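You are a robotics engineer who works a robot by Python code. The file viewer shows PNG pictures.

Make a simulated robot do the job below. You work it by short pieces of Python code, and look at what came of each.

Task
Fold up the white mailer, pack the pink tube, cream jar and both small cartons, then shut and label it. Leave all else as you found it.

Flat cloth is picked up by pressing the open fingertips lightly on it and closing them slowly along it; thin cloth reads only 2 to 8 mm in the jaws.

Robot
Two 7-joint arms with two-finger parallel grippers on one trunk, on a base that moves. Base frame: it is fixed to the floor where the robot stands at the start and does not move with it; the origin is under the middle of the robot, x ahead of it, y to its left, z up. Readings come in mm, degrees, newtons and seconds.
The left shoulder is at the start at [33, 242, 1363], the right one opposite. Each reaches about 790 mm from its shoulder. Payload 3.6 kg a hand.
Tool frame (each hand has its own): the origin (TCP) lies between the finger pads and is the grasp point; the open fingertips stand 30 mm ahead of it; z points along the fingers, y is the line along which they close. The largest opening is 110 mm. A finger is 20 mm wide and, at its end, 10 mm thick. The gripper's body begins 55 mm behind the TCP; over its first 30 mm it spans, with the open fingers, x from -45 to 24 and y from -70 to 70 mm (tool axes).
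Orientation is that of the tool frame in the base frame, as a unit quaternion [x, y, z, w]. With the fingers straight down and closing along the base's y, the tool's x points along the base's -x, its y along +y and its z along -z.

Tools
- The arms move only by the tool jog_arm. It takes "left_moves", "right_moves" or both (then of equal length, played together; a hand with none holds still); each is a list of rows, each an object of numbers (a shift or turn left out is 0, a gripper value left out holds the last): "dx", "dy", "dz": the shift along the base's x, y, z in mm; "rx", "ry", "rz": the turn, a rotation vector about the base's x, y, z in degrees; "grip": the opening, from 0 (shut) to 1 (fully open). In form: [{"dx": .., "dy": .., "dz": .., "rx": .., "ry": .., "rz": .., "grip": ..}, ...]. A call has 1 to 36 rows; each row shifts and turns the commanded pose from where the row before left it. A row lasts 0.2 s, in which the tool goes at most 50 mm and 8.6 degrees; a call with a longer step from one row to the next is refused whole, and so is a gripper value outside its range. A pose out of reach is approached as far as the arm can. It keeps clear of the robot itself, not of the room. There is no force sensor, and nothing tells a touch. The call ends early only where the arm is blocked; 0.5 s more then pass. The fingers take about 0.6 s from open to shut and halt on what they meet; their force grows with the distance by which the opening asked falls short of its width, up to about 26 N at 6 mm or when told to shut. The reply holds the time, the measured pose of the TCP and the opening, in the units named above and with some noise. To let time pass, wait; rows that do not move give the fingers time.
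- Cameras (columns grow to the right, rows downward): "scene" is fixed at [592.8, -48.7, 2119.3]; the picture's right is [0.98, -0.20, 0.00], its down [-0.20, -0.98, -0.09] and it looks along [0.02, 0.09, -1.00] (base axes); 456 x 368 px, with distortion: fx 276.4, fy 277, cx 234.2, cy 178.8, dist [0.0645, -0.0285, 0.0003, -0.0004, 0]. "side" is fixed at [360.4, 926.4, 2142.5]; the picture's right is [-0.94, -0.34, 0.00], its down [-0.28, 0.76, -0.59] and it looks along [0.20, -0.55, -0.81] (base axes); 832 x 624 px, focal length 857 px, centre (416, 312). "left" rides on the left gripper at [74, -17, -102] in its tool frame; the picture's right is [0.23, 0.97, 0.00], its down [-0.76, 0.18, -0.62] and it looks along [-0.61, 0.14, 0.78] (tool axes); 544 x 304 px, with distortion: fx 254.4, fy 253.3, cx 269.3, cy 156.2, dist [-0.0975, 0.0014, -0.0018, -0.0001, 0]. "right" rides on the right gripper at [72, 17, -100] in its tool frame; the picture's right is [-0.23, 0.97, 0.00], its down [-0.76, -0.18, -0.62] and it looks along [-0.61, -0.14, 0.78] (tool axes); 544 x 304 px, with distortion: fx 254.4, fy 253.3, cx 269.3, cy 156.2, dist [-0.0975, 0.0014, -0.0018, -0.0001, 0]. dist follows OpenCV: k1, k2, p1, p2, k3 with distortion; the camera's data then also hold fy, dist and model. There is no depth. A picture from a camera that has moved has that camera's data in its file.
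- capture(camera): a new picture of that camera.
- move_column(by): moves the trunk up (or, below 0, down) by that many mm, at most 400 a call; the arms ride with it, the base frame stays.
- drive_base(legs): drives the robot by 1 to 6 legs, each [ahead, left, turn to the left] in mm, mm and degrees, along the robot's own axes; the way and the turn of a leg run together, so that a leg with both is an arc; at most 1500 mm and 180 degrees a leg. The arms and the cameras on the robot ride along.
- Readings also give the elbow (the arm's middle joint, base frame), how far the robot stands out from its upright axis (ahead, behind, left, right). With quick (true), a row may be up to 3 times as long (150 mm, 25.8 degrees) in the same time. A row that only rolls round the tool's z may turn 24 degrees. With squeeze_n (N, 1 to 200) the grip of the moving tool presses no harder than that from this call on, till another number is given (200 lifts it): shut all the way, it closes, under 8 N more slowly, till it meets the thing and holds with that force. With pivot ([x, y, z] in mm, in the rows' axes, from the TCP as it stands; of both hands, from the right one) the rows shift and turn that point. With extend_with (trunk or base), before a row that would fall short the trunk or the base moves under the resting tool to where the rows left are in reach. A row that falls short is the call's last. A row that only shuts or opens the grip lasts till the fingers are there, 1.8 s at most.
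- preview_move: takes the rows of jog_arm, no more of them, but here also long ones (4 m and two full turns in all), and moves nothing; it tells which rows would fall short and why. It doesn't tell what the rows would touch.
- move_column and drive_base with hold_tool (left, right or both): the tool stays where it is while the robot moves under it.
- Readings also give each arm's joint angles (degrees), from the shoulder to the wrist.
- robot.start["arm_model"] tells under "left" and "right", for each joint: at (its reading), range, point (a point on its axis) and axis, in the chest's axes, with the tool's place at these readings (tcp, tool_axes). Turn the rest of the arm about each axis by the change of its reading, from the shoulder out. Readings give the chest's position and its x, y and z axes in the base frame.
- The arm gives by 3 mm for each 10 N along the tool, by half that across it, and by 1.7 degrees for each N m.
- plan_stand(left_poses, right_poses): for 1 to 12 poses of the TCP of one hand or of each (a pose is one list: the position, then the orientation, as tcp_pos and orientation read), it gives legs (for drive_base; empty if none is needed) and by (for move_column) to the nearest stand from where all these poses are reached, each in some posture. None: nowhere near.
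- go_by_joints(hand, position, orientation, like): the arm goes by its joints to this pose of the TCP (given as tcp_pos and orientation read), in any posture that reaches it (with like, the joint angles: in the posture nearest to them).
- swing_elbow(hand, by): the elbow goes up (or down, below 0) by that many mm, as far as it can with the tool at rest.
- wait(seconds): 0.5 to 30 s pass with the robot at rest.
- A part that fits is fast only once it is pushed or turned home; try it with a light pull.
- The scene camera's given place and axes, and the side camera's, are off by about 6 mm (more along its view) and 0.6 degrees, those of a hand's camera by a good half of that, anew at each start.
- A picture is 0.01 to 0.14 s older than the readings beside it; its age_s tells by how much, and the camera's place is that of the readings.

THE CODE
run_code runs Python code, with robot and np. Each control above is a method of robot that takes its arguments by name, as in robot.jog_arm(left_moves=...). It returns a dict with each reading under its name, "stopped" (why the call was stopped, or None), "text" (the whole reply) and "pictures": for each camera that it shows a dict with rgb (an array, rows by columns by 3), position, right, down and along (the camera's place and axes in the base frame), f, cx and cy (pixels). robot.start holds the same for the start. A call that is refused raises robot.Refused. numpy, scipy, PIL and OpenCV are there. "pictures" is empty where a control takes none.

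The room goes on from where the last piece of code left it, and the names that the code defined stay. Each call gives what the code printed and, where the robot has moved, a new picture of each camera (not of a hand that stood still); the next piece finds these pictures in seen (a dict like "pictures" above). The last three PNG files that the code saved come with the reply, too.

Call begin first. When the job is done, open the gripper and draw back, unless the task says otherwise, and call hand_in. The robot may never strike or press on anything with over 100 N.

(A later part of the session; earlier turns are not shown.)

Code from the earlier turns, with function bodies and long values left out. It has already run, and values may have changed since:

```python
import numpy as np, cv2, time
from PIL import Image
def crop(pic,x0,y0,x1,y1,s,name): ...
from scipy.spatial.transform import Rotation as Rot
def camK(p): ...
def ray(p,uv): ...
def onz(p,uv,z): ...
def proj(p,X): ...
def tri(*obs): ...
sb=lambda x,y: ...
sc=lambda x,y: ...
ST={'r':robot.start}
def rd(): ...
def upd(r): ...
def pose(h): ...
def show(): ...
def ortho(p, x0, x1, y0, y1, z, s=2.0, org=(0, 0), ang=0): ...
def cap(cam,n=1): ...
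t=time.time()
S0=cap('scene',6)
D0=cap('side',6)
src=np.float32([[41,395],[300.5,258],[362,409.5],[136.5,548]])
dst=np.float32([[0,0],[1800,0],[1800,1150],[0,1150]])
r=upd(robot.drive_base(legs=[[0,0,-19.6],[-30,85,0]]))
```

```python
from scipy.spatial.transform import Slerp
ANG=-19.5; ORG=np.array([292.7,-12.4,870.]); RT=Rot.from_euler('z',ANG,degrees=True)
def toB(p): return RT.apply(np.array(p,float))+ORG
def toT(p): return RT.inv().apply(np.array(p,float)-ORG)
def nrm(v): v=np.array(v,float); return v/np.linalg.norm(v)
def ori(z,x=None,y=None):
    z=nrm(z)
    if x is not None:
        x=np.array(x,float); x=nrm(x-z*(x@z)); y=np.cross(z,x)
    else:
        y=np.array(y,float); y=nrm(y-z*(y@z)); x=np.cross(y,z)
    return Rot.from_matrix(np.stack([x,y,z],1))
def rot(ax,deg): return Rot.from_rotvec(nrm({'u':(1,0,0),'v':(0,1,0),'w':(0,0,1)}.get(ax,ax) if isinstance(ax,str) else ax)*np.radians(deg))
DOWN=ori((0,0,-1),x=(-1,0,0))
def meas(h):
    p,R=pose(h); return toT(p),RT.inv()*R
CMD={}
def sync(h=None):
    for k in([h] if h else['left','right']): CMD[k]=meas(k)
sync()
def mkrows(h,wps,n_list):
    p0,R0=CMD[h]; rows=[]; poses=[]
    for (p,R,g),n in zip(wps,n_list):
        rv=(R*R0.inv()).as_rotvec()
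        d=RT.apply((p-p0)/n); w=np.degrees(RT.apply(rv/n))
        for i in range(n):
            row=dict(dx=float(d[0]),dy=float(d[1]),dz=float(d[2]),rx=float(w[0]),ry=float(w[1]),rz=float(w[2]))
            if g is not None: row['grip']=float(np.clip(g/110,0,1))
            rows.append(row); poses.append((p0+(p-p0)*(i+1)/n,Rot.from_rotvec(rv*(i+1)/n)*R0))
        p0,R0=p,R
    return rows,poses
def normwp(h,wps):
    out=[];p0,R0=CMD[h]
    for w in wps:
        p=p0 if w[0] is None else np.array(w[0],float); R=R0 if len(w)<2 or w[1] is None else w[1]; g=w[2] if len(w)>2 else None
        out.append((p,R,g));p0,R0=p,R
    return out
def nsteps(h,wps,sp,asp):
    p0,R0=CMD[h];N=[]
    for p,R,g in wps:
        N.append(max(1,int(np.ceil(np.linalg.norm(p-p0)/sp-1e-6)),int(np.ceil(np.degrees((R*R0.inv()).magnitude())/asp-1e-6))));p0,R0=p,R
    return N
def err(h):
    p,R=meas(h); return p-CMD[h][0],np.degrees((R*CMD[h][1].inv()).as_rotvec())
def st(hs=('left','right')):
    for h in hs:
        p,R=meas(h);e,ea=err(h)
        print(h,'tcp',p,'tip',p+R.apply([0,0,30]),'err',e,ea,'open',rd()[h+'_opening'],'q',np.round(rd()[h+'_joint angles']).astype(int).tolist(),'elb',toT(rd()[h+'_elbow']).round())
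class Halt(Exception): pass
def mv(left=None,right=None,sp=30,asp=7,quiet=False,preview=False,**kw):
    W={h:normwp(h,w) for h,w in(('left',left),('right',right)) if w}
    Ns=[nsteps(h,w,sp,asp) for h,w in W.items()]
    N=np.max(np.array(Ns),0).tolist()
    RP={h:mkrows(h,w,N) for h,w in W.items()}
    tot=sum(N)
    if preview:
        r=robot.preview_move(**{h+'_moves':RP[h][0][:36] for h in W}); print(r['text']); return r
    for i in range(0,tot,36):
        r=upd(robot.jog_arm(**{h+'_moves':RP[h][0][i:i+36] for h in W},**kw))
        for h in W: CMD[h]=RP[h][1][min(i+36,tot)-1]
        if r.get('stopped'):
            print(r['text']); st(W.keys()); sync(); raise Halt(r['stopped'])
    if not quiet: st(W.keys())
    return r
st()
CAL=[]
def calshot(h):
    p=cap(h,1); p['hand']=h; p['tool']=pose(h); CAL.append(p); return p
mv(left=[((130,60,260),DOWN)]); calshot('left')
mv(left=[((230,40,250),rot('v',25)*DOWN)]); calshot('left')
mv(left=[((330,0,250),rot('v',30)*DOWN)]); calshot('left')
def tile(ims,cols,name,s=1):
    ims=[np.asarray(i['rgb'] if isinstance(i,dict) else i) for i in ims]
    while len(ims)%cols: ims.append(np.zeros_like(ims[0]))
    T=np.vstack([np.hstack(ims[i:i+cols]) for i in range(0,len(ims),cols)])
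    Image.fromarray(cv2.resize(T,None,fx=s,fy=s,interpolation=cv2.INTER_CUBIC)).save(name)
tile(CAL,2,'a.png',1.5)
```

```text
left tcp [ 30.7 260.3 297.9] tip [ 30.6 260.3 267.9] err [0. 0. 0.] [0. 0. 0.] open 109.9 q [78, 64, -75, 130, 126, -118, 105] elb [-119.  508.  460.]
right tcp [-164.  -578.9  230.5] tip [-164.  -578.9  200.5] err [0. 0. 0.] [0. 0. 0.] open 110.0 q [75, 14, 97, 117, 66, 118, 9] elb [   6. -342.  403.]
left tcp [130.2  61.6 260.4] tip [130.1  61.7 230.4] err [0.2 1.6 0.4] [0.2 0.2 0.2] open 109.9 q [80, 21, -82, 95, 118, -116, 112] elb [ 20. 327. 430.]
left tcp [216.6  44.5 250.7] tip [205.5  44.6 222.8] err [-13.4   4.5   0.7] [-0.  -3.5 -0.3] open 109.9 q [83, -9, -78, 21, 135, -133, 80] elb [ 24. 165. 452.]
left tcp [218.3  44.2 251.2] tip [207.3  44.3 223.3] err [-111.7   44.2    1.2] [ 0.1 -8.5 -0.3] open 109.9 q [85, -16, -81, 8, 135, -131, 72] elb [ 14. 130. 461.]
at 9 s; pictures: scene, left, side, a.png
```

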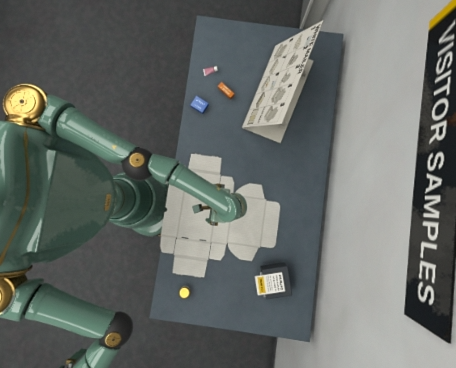

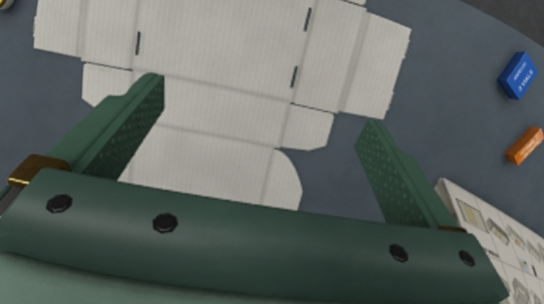

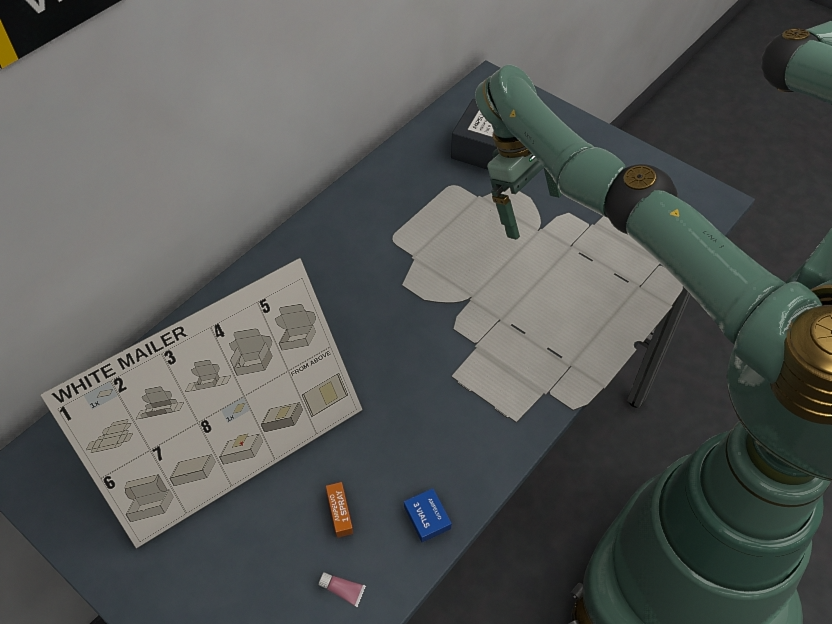

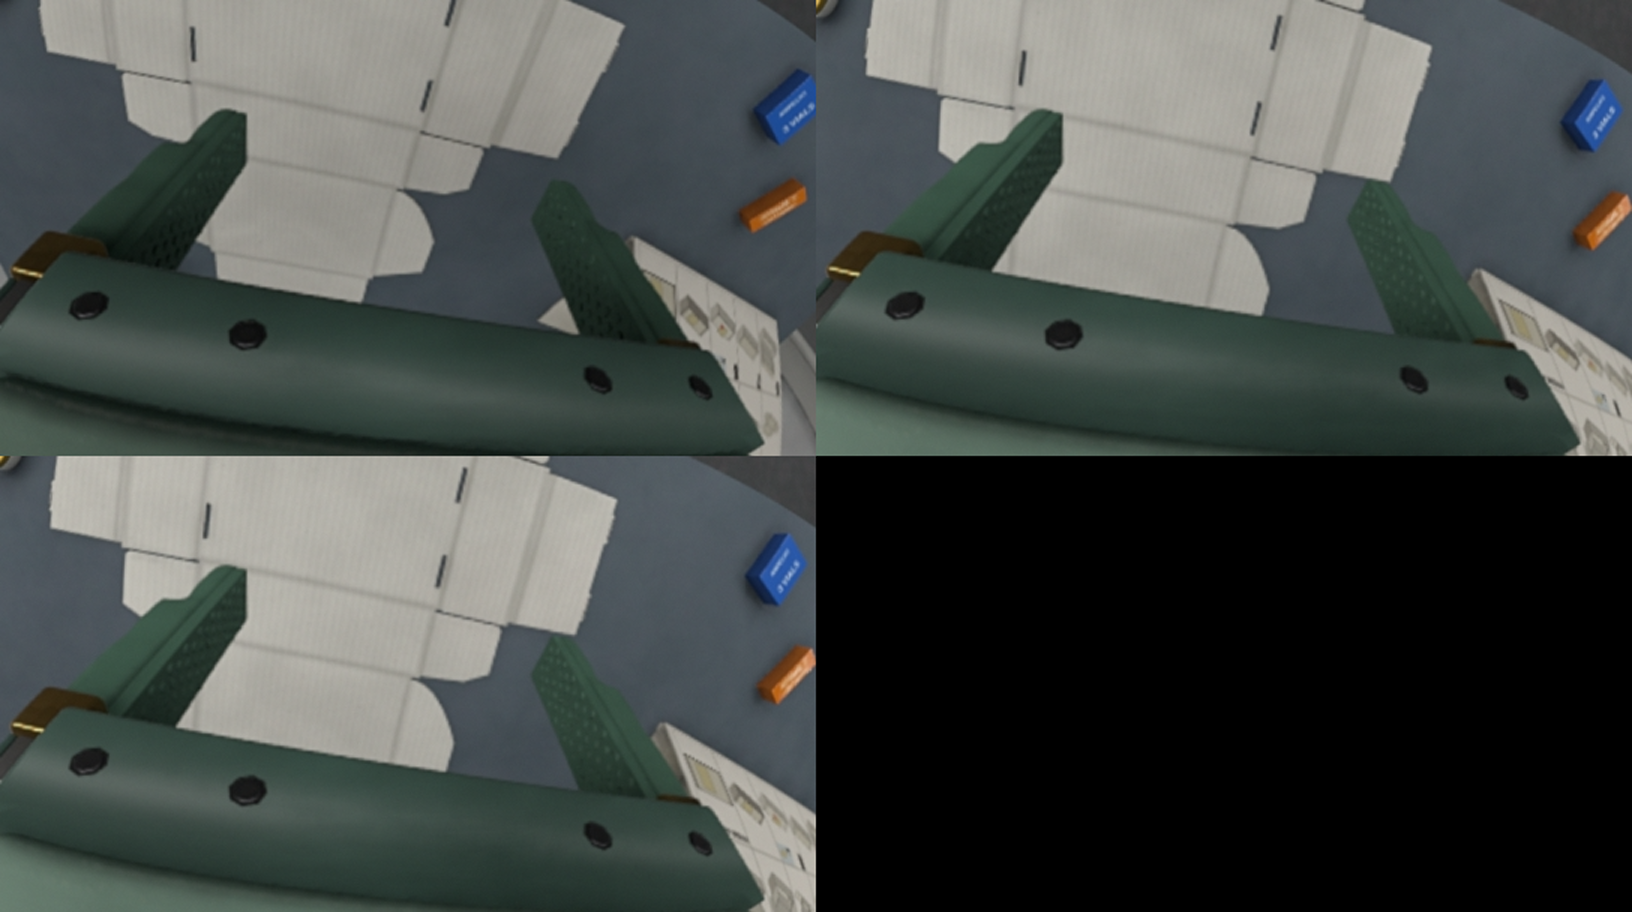

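```python
print(rd()['text'])
AM=robot.start['arm_model']
def chestT(r=None):
    r=r or rd(); A=np.array(r['chest axes']).T; return np.array(r['chest position']),Rot.from_matrix(A)
def fk_c(h,q):
    m=AM[h]; R=np.eye(3); t=np.zeros(3); pts=[];axs=[]
    for i in range(7):
        p=np.array(m['point'][i]);a=nrm(m['axis'][i])
        pts.append(R@p+t);axs.append(R@a)
        Ri=Rot.from_rotvec(a*np.radians(q[i]-m['at'][i])).as_matrix()
        t=R@(p-Ri@p)+t; R=R@Ri
    return R@np.array(m['tcp'])+t, R@np.array(m['tool_axes']).T, np.array(pts),np.array(axs)
def fk(h,q,ch=None):
    c,Rc=ch or chestT(); p,R,pts,ax=fk_c(h,q)
    return toT(Rc.apply(p)+c), RT.inv()*Rc*Rot.from_matrix(R), toT(Rc.apply(pts)+c),(RT.inv()*Rc).apply(ax)
for h in('left','right'):
    p,R,pts,ax=fk(h,rd()[h+'_joint angles']); pm,Rm=meas(h)
    print(p,pm,np.degrees((R*Rm.inv()).magnitude()));print(pts)
    print(np.linalg.norm(pts[3]-pts[1]),np.linalg.norm(pts[5]-pts[3]),np.linalg.norm(p-pts[5]))
```

```text
clock: 9.4
left_tcp_pos: [513.2, -43.6, 1121.2]
left_orientation: [0.169, 0.968, 0.033, -0.184]
left_opening: 109.9
left_joint angles: [84.7, -15.6, -81.2, 7.9, 134.8, -131.4, 71.7]
left_elbow: [349.5, 105.6, 1330.6]
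left hand out of reach, approached as far as the arm can: row 1 (row 1: the arm is stretched; short by 26.0 mm and 1.0 degrees)
right_tcp_pos: [-55.6, -504.6, 1100.6]
right_orientation: [0.167, 0.986, 0.0, -0.002]
right_opening: 110.0
right_joint angles: [74.4, 13.9, 96.9, 117.1, 66.9, 117.4, 9.3]
right_elbow: [182.5, -338.6, 1274.3]
left joints allow a turn about the tool's z of: [250.0, -100.0]
trunk travel left (down, up): [-477.0, 286.0]
robot x, y, heading: [3.2, 92.6, -19.3]
stands out: [655.0, 289.0, 307.0, 650.0]
chest position: [13.5, 87.2, 1364.5]
chest axes: [[0.9424, -0.3327, -0.0353], [0.3329, 0.943, 0.0003], [0.0332, -0.012, 0.9994]]
[218.2  44.2 250.9] [218.3  44.2 251.2] 0.12028949710844722
[[-277.1  174.7  494.1]
 [-277.2  242.7  494.1]
 [-187.8  217.6  482.6]
 [  13.9  131.3  461.3]
 [ 108.8  121.2  446.5]
 [ 287.7   43.6  427.8]
 [ 267.6   43.8  376.6]]
313.3492451081221 289.49333012543866 190.02531271014698
[-164.1 -578.3  230.7] [-164.  -580.2  230.6] 0.2706232794825807
[[-276.8 -172.7  494.1]
 [-276.7 -240.7  494. ]
 [-190.2 -263.1  466.6]
 [   4.4 -343.5  401.3]
 [ -35.5 -431.5  401.9]
 [-163.9 -578.2  420.7]
 [-163.9 -578.2  365.7]]
313.34902811637687 289.4942938015788 190.02534040070088
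at 9 s; pictures: none, as the robot has not moved
```

```python
def mv(left=None,right=None,sp=30,asp=7,quiet=False,preview=False,**kw):
    W={h:normwp(h,w) for h,w in(('left',left),('right',right)) if w}
    Ns=[nsteps(h,w,sp,asp) for h,w in W.items()]
    N=np.max(np.array(Ns),0).tolist()
    RP={h:mkrows(h,w,N) for h,w in W.items()}
    tot=sum(N)
    if preview:
        r=robot.preview_move(**{h+'_moves':RP[h][0][:36] for h in W}); print(r['text']); return r
    for i in range(0,tot,36):
        r=upd(robot.jog_arm(**{h+'_moves':RP[h][0][i:i+36] for h in W},**kw))
        for h in W: CMD[h]=RP[h][1][min(i+36,tot)-1]
        ex=extra(r)
        if ex: print('NOTE:',ex)
        if r.get('stopped') or any(('out of reach' in l or 'short' in l or 'blocked' in l) for l in ex):
            st(W.keys()); sync(); raise Halt(str(ex))
    if not quiet: st(W.keys())
    return r
KEYS=('clock','left_','right_','trunk travel','robot x','stands out','chest','left joints allow','right joints allow')
def extra(r): return [l for l in r['text'].split('\n') if l.strip() and not l.startswith(KEYS)]
sync()
mv(left=[((100,100,250),rot('v',20)*DOWN)]); calshot('left')
mv(left=[((120,130,150),rot('w',-45)*DOWN)]); calshot('left')
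mv(left=[((100,120,170),rot('w',-90)*DOWN)]); calshot('left')
mv(left=[((30,60,150),DOWN)]); calshot('left')
mv(left=[((0,420,280),DOWN)]); 
tile(CAL[3:],2,'a.png',1.5)
```

```text
left tcp [ 99.4  98.4 252.3] tip [ 89.3  98.4 224.1] err [-0.6 -1.6  2.3] [-0.1 -0.3  0.1] open 109.9 q [73, 23, -74, 90, 140, -135, 117] elb [  5. 341. 399.]
left tcp [119.  128.  150.4] tip [118.9 128.1 120.4] err [-1.  -2.   0.4] [ 0.2  0.2 -0. ] open 109.9 q [43, 22, -51, 98, 96, -135, 58] elb [-70. 341. 280.]
left tcp [ 99.5 119.  170.8] tip [ 99.4 119.1 140.8] err [-0.5 -1.   0.8] [0.1 0.1 0.1] open 109.9 q [45, 24, -54, 104, 103, -140, 22] elb [-66. 343. 288.]
left tcp [ 30.7  58.6 151.6] tip [ 30.7  58.5 121.6] err [ 0.7 -1.4  1.6] [-0.2  0.1  0.2] open 109.9 q [48, 22, -70, 111, 99, -130, 125] elb [-53. 331. 292.]
left tcp [ -0.1 419.1 281.9] tip [ -0.1 418.9 251.9] err [-0.1 -0.9  1.9] [-0.3 -0.1 -0.2] open 109.9 q [35, 92, -38, 125, 121, -102, 65] elb [-255.  555.  499.]
at 21 s; pictures: scene, left, side, a.png
```

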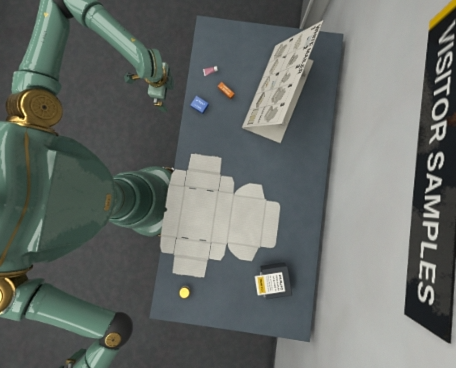

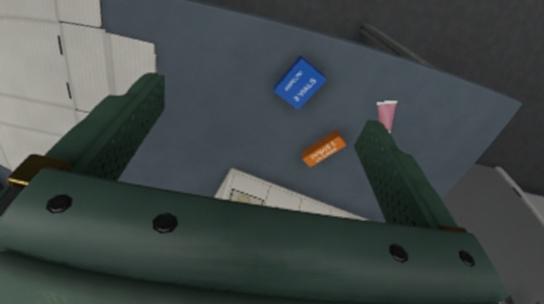

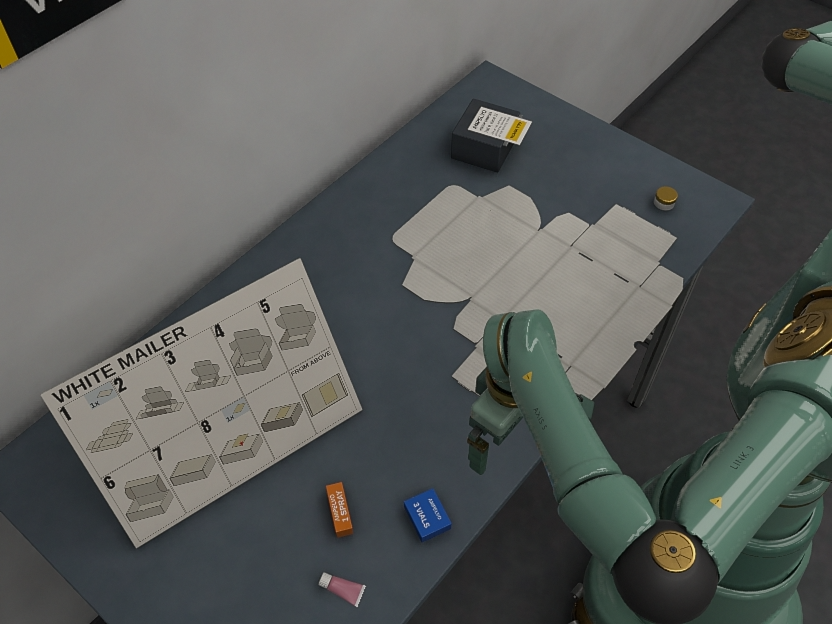

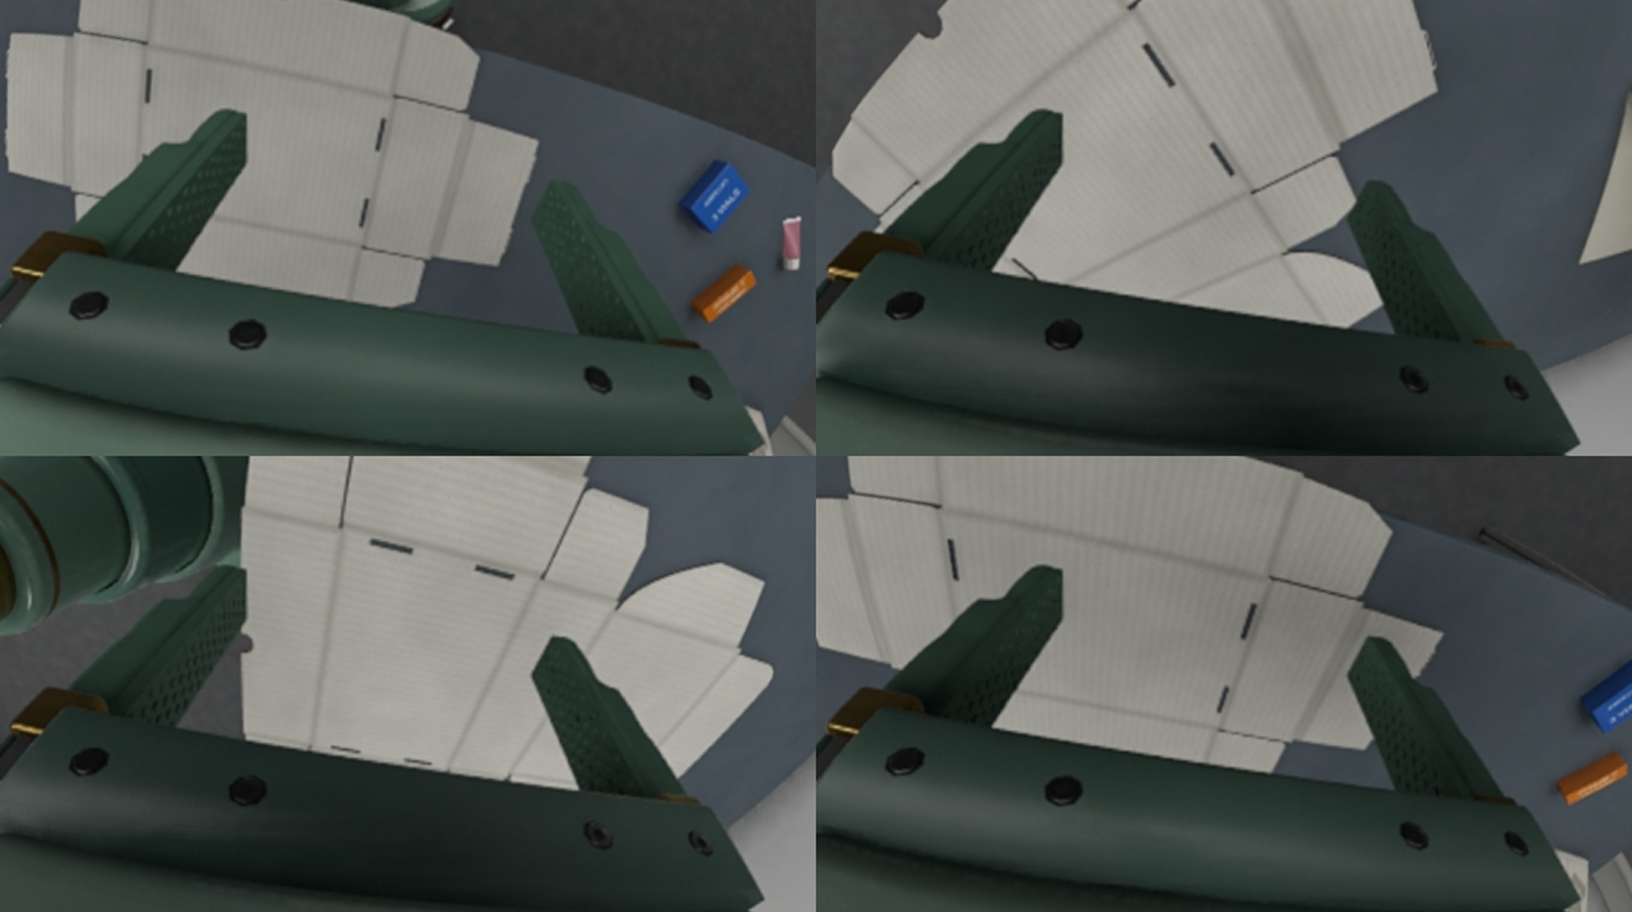

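```python
n0=len(CAL)
mv(right=[((0,-420,280),DOWN),((130,-60,260),DOWN)]); calshot('right')
mv(right=[((180,-80,250),rot('v',20)*DOWN)]); calshot('right')
mv(right=[((100,-100,250),rot('v',20)*DOWN)]); calshot('right')
mv(right=[((120,-130,150),rot('w',45)*DOWN)]); calshot('right')
mv(right=[((100,-120,170),rot('w',90)*DOWN)]); calshot('right')
mv(right=[((30,-60,150),DOWN)]); calshot('right')
mv(right=[((0,-420,280),DOWN)]); 
tile(CAL[n0:],2,'a.png',1.5)
S0=cap('scene',3);D0=cap('side',3)
mv(left=[((-20,560,280),DOWN)]); D1=cap('side',3)
```

```text
NOTE: ['right hand out of reach, approached as far as the arm can: row 12 (row 12: joint 2, 3 at its end (1 is at the shoulder); short by 6.0 mm and 0.0 degrees)']
right tcp [  38.4 -314.1  274.3] tip [  38.5 -314.1  244.3] err [ -91.6 -254.1   14.3] [ 0.1 -0.3  0. ] open 110.0 q [135, -24, 147, 126, 58, 49, 93] elb [ -46. -128.  673.]
Traceback (most recent call last):
  File "code9", line 3, in <module>
    mv(right=[((0,-420,280),DOWN),((130,-60,260),DOWN)]); calshot('right')
    ~~^^^^^^^^^^^^^^^^^^^^^^^^^^^^^^^^^^^^^^^^^^^^^^^^^^
  File "code8", line 16, in mv
    st(W.keys()); sync(); raise Halt(str(ex))
                          ^^^^^^^^^^^^^^^^^^^
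Halt: ['right hand out of reach, approached as far as the arm can: row 12 (row 12: joint 2, 3 at its end (1 is at the shoulder); short by 6.0 mm and 0.0 degrees)']
at 25 s; pictures: scene, right, side
```

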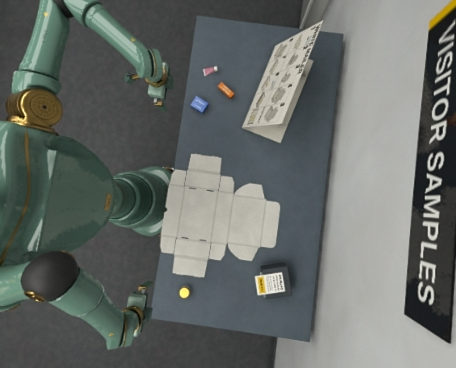

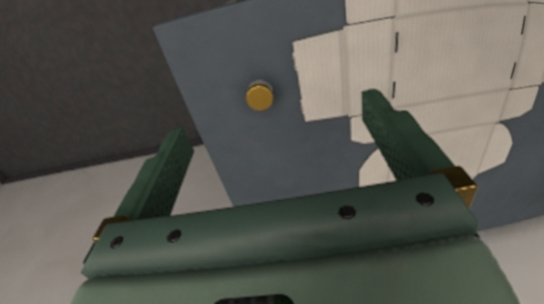

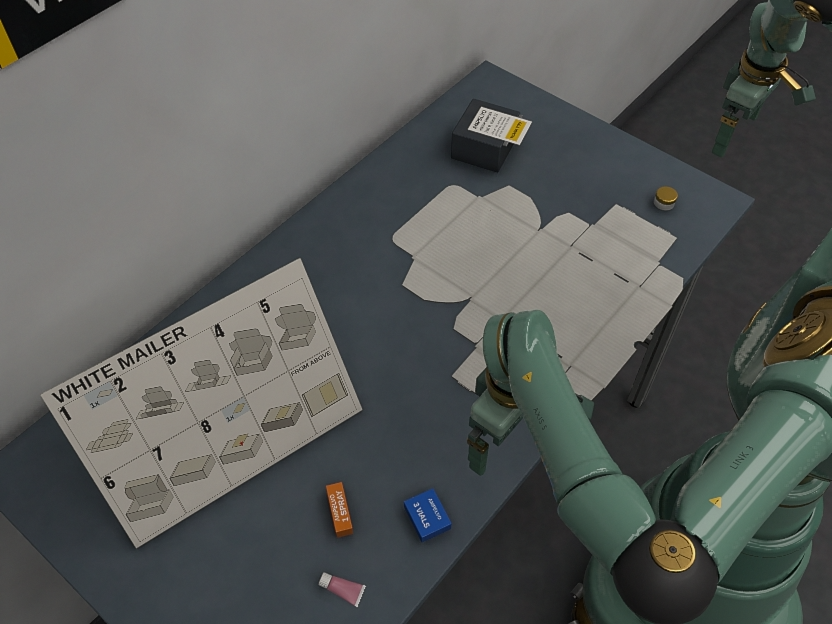

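```python
from scipy.optimize import least_squares
def ik(h,p,R,q0,ch=None,wq=0.0):
    ch=ch or chestT(); lo,hi=np.array(AM[h]['range']).T
    c,Rc=ch; pc=Rc.inv().apply(toB(p)-c); Rm=(Rc.inv()*RT*R).as_matrix()
    q=np.clip(np.array(q0,float),lo+1,hi-1)
    for it in range(80):
        t,M,pts,ax=fk_c(h,q)
        e=np.r_[(pc-t)/200,Rot.from_matrix(Rm@M.T).as_rotvec()]
        if np.linalg.norm(e)<1e-4: break
        J=np.vstack([np.cross(ax,t-pts).T/200,ax.T])
        w=np.ones(7)
        for k in range(2):
            Jw=J*w; dq=w*(Jw.T@np.linalg.solve(Jw@Jw.T+1e-3*np.eye(6),e)); dq=np.degrees(dq)
            bad=((q+dq<lo+1)|(q+dq>hi-1))
            if not bad.any(): break
            w[bad]=0.05
        dq*=min(1,20/max(1e-9,abs(dq).max())); q=np.clip(q+dq,lo+1,hi-1)
    return q,np.linalg.norm(e)
def iks(h,p,R,n=25,ch=None):
    lo,hi=np.array(AM[h]['range']).T; rs=np.random.RandomState(0); out=[]
    for i in range(n):
        q0=np.r_[rs.uniform(20,90),rs.uniform(10,80),rs.uniform(-100,0),rs.uniform(50,120),rs.uniform(-160,160,3)]
        q,e=ik(h,p,R,q0,ch)
        if e<2e-3: out.append((float(np.min(np.minimum(q-lo,hi-q))),q))
    out.sort(key=lambda a:-a[0]); return out
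for m,q in iks('right',(50,-330,280),DOWN)[:10]: print(round(m),q.round(),fk('right',q)[2][3].round())
print()
for m,q in iks('left',(50,330,280),DOWN)[:10]: print(round(m),q.round(),fk('left',q)[2][3].round())
```

```text
21 [  49.   67.  -44.  123.  126. -129.   94.] [-161. -520.  413.]
21 [  58.   70.  -55.  123.  124. -121.   90.] [-160. -525.  434.]
21 [  64.   71.  -63.  123.  123. -117.   88.] [-160. -528.  447.]
21 [  56.   70.  -53.  123.  124. -122.   91.] [-161. -525.  431.]
21 [  70.   72.  -69.  123.  122. -114.   87.] [-160. -529.  457.]
21 [  76.   73.  -76.  123.  121. -111.   86.] [-159. -530.  466.]
18 [  37.   60.  -28.  123.  133. -146.  104.] [-159. -504.  371.]
16 [  36.   59.  -26.  123.  134. -148.  106.] [-159. -501.  366.]
13 [ 112.   71. -118.  123. -118.   95. -159.] [-155. -527.  523.]
13 [-33. 134.  12. 123. 124. -55.  58.] [-127. -460.  659.]

21 [  50.   67.  -45.  123.  126. -129.   94.] [-159.  522.  412.]
21 [  58.   69.  -55.  123.  124. -122.   91.] [-159.  527.  432.]
21 [  65.   71.  -63.  123.  123. -117.   89.] [-159.  529.  446.]
21 [  57.   69.  -54.  123.  124. -123.   91.] [-159.  526.  430.]
21 [  71.   72.  -70.  123.  122. -114.   87.] [-158.  530.  456.]
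21 [  77.   72.  -77.  123.  121. -111.   86.] [-158.  531.  466.]
18 [  38.   60.  -29.  123.  133. -146.  105.] [-158.  506.  371.]
15 [  37.   59.  -27.  123.  135. -149.  107.] [-157.  503.  365.]
14 [-33. 133.  13. 123. 124. -57.  60.] [-128.  466.  654.]
14 [ 113.   71. -118.  123. -118.   95. -158.] [-153.  529.  524.]
at 25 s; pictures: none, as the robot has not moved
```

```python
def gj(h,p,R,like=None):
    kw={} if like is None else dict(like=[float(x) for x in like])
    r=upd(robot.go_by_joints(hand=h,position=toB(p).tolist(),orientation=(RT*R).as_quat().tolist(),**kw))
    ex=extra(r)
    if ex: print('NOTE:',ex)
    CMD[h]=(np.array(p,float),R); st([h])
    if np.linalg.norm(err(h)[0])>6: sync(h); raise Halt('gj')
gj('right',(20,-360,300),DOWN,[58,70,-55,123,124,-121,90])
n0=len(CAL)
mv(right=[((130,-60,260),DOWN)]); calshot('right')
mv(right=[((180,-80,250),rot('v',20)*DOWN)]); calshot('right')
mv(right=[((100,-100,250),rot('v',20)*DOWN)]); calshot('right')
mv(right=[((120,-130,150),rot('w',45)*DOWN)]); calshot('right')
mv(right=[((100,-120,170),rot('w',75)*DOWN)]); calshot('right')
mv(right=[((30,-60,150),DOWN)]); calshot('right')
mv(right=[((0,-420,280),DOWN)]); 
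tile(CAL[n0:],2,'a.png',1.5)
mv(left=[((-20,580,280),DOWN)]); S0=cap('scene',3);D0=cap('side',3)
```

```text
Traceback (most recent call last):
  File "code11", line 9, in <module>
    gj('right',(20,-360,300),DOWN,[58,70,-55,123,124,-121,90])
    ~~^^^^^^^^^^^^^^^^^^^^^^^^^^^^^^^^^^^^^^^^^^^^^^^^^^^^^^^^
  File "code11", line 4, in gj
    r=upd(robot.go_by_joints(hand=h,position=toB(p).tolist(),orientation=(RT*R).as_quat().tolist(),**kw))
          ~~~~~~~~~~~~~~~~~~^^^^^^^^^^^^^^^^^^^^^^^^^^^^^^^^^^^^^^^^^^^^^^^^^^^^^^^^^^^^^^^^^^^^^^^^^^^^
Refused: it found no way there; nothing moved
at 25 s; pictures: scene, side
```

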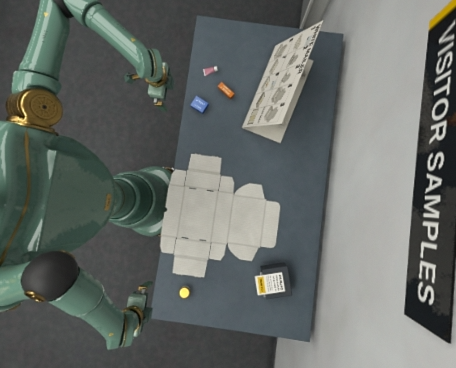

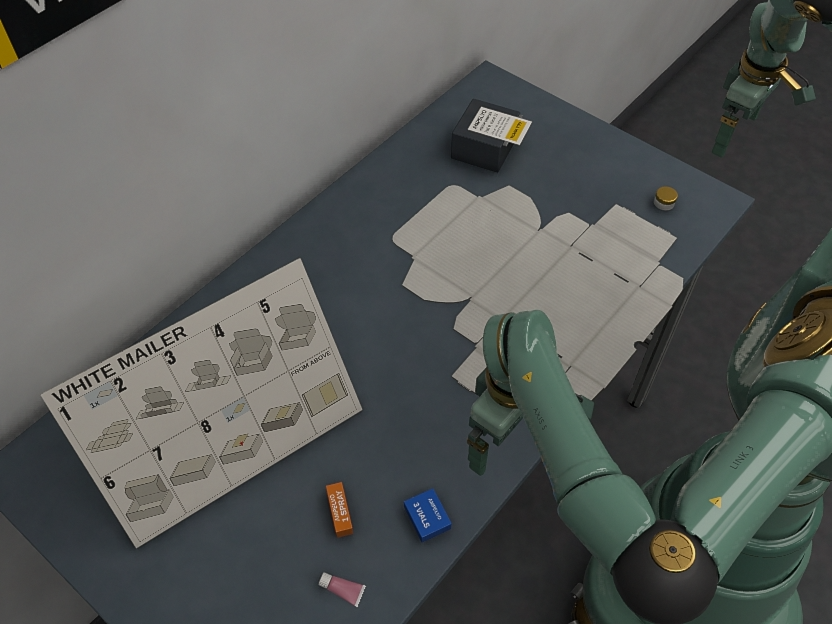

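```python
q0=np.array(rd()['right_joint angles'])
def jpath(h,qs,n=5):
    for a,b in zip(qs[:-1],qs[1:]):
        for s in np.linspace(0,1,n+1)[1:]:
            q=np.array(a)*(1-s)+np.array(b)*s; p,R,pts,ax=fk(h,q)
            print(q.round(),'tcp',p.round(),'elb',pts[3].round(),'wr',pts[5].round(),'z',R.as_matrix()[:,2].round(2).tolist())
        print()
jpath('right',[q0,[100,20,90,90,60,60,90],[100,40,0,70,90,0,90],[80,60,-60,100,120,-90,90],[58,70,-55,123,124,-121,90]],3)
```

```text
[123.  -9. 128. 114.  59.  53.  92.] tcp [  48. -461.  276.] elb [  -1. -213.  638.] wr [  38. -442.  465.] z [0.05, -0.1, -0.99]
[112.   5. 109. 102.  59.  56.  91.] tcp [ -16. -624.  299.] elb [  16. -297.  587.] wr [  -6. -565.  480.] z [-0.05, -0.31, -0.95]
[100.  20.  90.  90.  60.  60.  90.] tcp [-120. -755.  369.] elb [   4. -374.  532.] wr [ -67. -655.  522.] z [-0.28, -0.52, -0.8]

[100.  27.  60.  83.  70.  40.  90.] tcp [-169. -819.  652.] elb [ -14. -403.  544.] wr [ -87. -650.  677.] z [-0.43, -0.89, -0.13]
[100.  33.  30.  77.  80.  20.  90.] tcp [-120. -725.  906.] elb [ -30. -424.  553.] wr [ -59. -590.  788.] z [-0.32, -0.71, 0.62]
[100.  40.   0.  70.  90.   0.  90.] tcp [  40. -563. 1010.] elb [ -44. -441.  555.] wr [  15. -522.  826.] z [0.13, -0.22, 0.97]

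[ 93.  47. -20.  80. 100. -30.  90.] tcp [ 175. -378.  922.] elb [ -56. -460.  525.] wr [  61. -452.  790.] z [0.6, 0.39, 0.7]
[ 87.  53. -40.  90. 110. -60.  90.] tcp [ 256. -270.  682.] elb [ -74. -479.  496.] wr [ 111. -392.  700.] z [0.76, 0.64, -0.09]
[ 80.  60. -60. 100. 120. -90.  90.] tcp [ 204. -272.  413.] elb [-100. -498.  470.] wr [ 131. -354.  568.] z [0.38, 0.43, -0.82]

[  73.   63.  -58.  108.  121. -100.   90.] tcp [ 154. -287.  356.] elb [-119. -508.  453.] wr [ 108. -346.  531.] z [0.24, 0.31, -0.92]
[  65.   67.  -57.  115.  123. -111.   90.] tcp [ 100. -306.  312.] elb [-139. -517.  441.] wr [  81. -338.  498.] z [0.1, 0.17, -0.98]
[  58.   70.  -55.  123.  124. -121.   90.] tcp [  48. -327.  281.] elb [-160. -525.  434.] wr [  49. -329.  471.] z [-0.0, 0.01, -1.0]
at 25 s; pictures: none, as the robot has not moved
```

```python
def gq(h,q):
    p,R,_,_=fk(h,q); gj(h,p,R,q)
qs=[[110,0,105,105,60,55,90],[80,20,70,90,65,35,90],[60,30,30,85,80,10,90],[50,35,0,85,95,-25,90],[52,45,-30,95,110,-70,90],[58,60,-55,110,120,-110,90]]
jpath('right',[q0]+qs,1)
ok=all(fk('right',q)[0][2]>230 for q in qs)
print(ok)
if ok:
    for q in qs: gq('right',q)
```

```text
[110.   0. 105. 105.  60.  55.  90.] tcp [ -16. -621.  324.] elb [  22. -268.  582.] wr [   1. -544.  497.] z [-0.09, -0.4, -0.91]

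[80. 20. 70. 90. 65. 35. 90.] tcp [-133. -803.  542.] elb [   3. -373.  443.] wr [ -40. -637.  553.] z [-0.49, -0.87, -0.06]

[60. 30. 30. 85. 80. 10. 90.] tcp [ 108. -668.  747.] elb [ -41. -409.  375.] wr [  70. -559.  596.] z [0.2, -0.57, 0.8]

[ 50.  35.   0.  85.  95. -25.  90.] tcp [ 314. -402.  619.] elb [ -68. -419.  343.] wr [ 156. -450.  525.] z [0.83, 0.25, 0.5]

[ 52.  45. -30.  95. 110. -70.  90.] tcp [ 255. -209.  407.] elb [ -84. -451.  363.] wr [ 158. -351.  488.] z [0.51, 0.75, -0.43]

[  58.   60.  -55.  110.  120. -110.   90.] tcp [ 107. -281.  264.] elb [-121. -499.  408.] wr [ 104. -322.  449.] z [0.02, 0.22, -0.98]

True
right tcp [ -14.2 -621.9  323.9] tip [ -16.8 -634.   296.5] err [ 1.4 -0.8 -0.1] [ 0.1 -0.   0. ] open 110.0 q [107, 0, 103, 105, 62, 58, 88] elb [  26. -264.  571.]
right tcp [-132.7 -803.1  544.8] tip [-147.4 -829.2  543. ] err [-0.1 -0.3  0.1] [ 0.2  0.  -0.2] open 110.0 q [98, 16, 83, 90, 23, 18, 125] elb [  12. -354.  526.]
right tcp [ 108.5 -667.1  750. ] tip [ 114.4 -684.3  773.9] err [ 1.1 -0.  -0.9] [ 0.1 -0.2 -0. ] open 110.0 q [-11, 121, -1, 85, 124, 103, 111] elb [-213. -511.  645.]
right tcp [ 314.9 -402.7  618.1] tip [ 339.7 -395.2  633.1] err [ 1.   0.3 -0.9] [-0.2 -0.3 -0.2] open 110.0 q [-40, 133, 16, 85, 100, 66, 119] elb [-110. -465.  636.]
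right tcp [ 255.6 -209.   405.7] tip [ 271.  -186.5  393. ] err [ 0.3  1.3 -0.8] [ 0.2 -0.2  0.1] open 110.0 q [70, 56, -60, 95, 121, -49, 80] elb [ -92. -488.  434.]
right tcp [ 108.  -281.6  265.2] tip [ 108.5 -275.2  235.9] err [ 1.   0.4 -0.4] [-0.1  0.   0.1] open 110.0 q [59, 61, -57, 110, 120, -109, 89] elb [-121. -501.  416.]
at 42 s; pictures: scene, right, side
```

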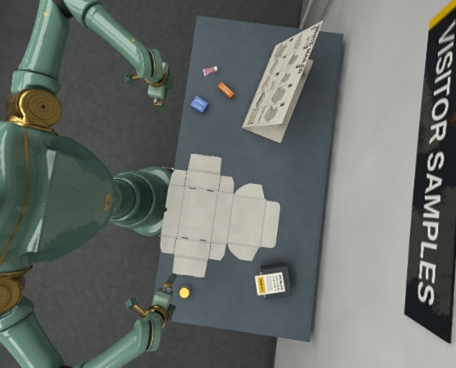

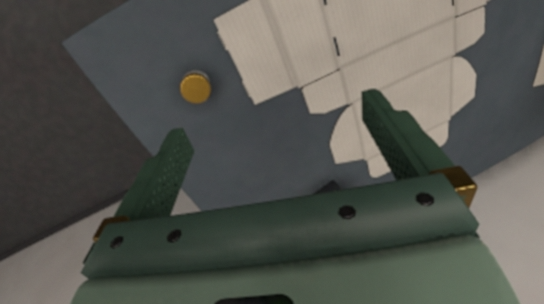

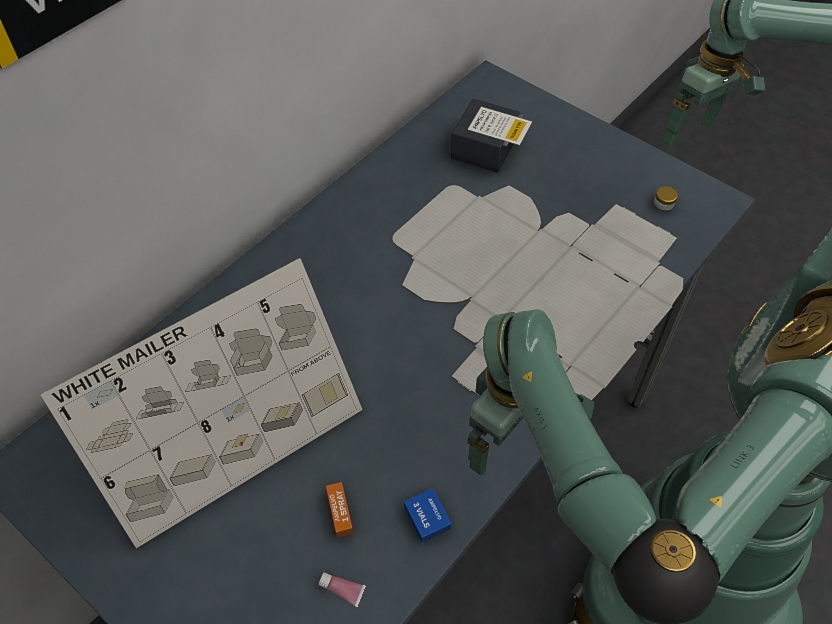

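```python
n0=len(CAL)
mv(right=[((130,-60,260),DOWN)]); calshot('right')
mv(right=[((180,-80,250),rot('v',20)*DOWN)]); calshot('right')
mv(right=[((100,-100,250),rot('v',20)*DOWN)]); calshot('right')
mv(right=[((120,-130,150),rot('w',45)*DOWN)]); calshot('right')
mv(right=[((100,-120,170),rot('w',90)*DOWN)]); calshot('right')
mv(right=[((30,-60,150),DOWN)]); calshot('right')
mv(right=[((0,-420,280),DOWN)]); 
tile(CAL[n0:],2,'a.png',1.5)
mv(left=[((-20,580,280),DOWN)]); S0=cap('scene',3);D0=cap('side',3)
def orthoT(p,u0,u1,v0,v1,w,s=2.,grid=0):
    im=ortho(p,u0,u1,v0,v1,ORG[2]+w,s,ORG[:2],ANG).copy()
    if grid:
        for u in np.arange(np.ceil(u0/grid)*grid,u1,grid):
            y=int(round((u1-u)*s)); cv2.line(im,(0,y),(12,y),(255,255,0),1); cv2.putText(im,str(int(u)),(14,y+4),0,.4,(255,255,0),1)
        for v in np.arange(np.ceil(v0/grid)*grid,v1,grid):
            x=int(round((v1-v)*s)); cv2.line(im,(x,0),(x,12),(255,255,0),1); cv2.putText(im,str(int(v)),(x-10,24),0,.4,(255,255,0),1)
    return im
Image.fromarray(orthoT(D0,-30,450,-300,300,2,2.5,50)).save('b.png')
```

```text
right tcp [131.1 -59.9 258.7] tip [131.1 -59.7 228.7] err [ 1.1  0.1 -1.3] [ 0.3  0.1 -0.1] open 110.0 q [75, 20, -76, 95, 117, -123, 114] elb [  14. -322.  413.]
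right tcp [180.6 -79.8 251.2] tip [170.2 -79.7 223.1] err [0.6 0.2 1.2] [0.2 0.3 0.1] open 110.0 q [79, 11, -78, 59, 138, -133, 98] elb [  30. -269.  428.]
right tcp [  99.5 -100.7  250.4] tip [  89.3 -100.6  222.2] err [-0.5 -0.7  0.4] [ 0.1 -0.1  0.1] open 110.0 q [77, 24, -80, 89, 140, -128, 111] elb [  12. -345.  420.]
right tcp [ 121.3 -130.6  148.8] tip [ 121.3 -130.7  118.8] err [ 1.3 -0.6 -1.2] [-0.1 -0.1  0. ] open 110.0 q [50, 27, -62, 98, 97, -123, 56] elb [ -51. -364.  310.]
right tcp [  99.8 -120.8  169.2] tip [  99.8 -120.7  139.2] err [-0.2 -0.8 -0.8] [ 0.2 -0.1  0.1] open 110.0 q [50, 27, -61, 104, 102, -130, 19] elb [ -54. -361.  309.]
right tcp [ 33.  -60.8 151.3] tip [ 33.1 -60.8 121.3] err [ 3.  -0.8  1.3] [ 0.  -0.2  0. ] open 110.0 q [53, 24, -76, 111, 98, -123, 123] elb [ -43. -338.  312.]
right tcp [   0.3 -420.1  279.3] tip [   0.4 -420.   249.3] err [ 0.3 -0.1 -0.7] [ 0.2 -0.2  0.3] open 110.0 q [48, 92, -52, 125, 120, -102, 65] elb [-256. -552.  499.]
left tcp [-19.4 580.8 279.7] tip [-19.5 580.8 249.7] err [ 0.6  0.8 -0.3] [-0.   0.1 -0.1] open 109.9 q [37, 105, -51, 101, 125, -87, 25] elb [-298.  551.  552.]
at 59 s; pictures: scene, right, left, side, a.png, b.png
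```

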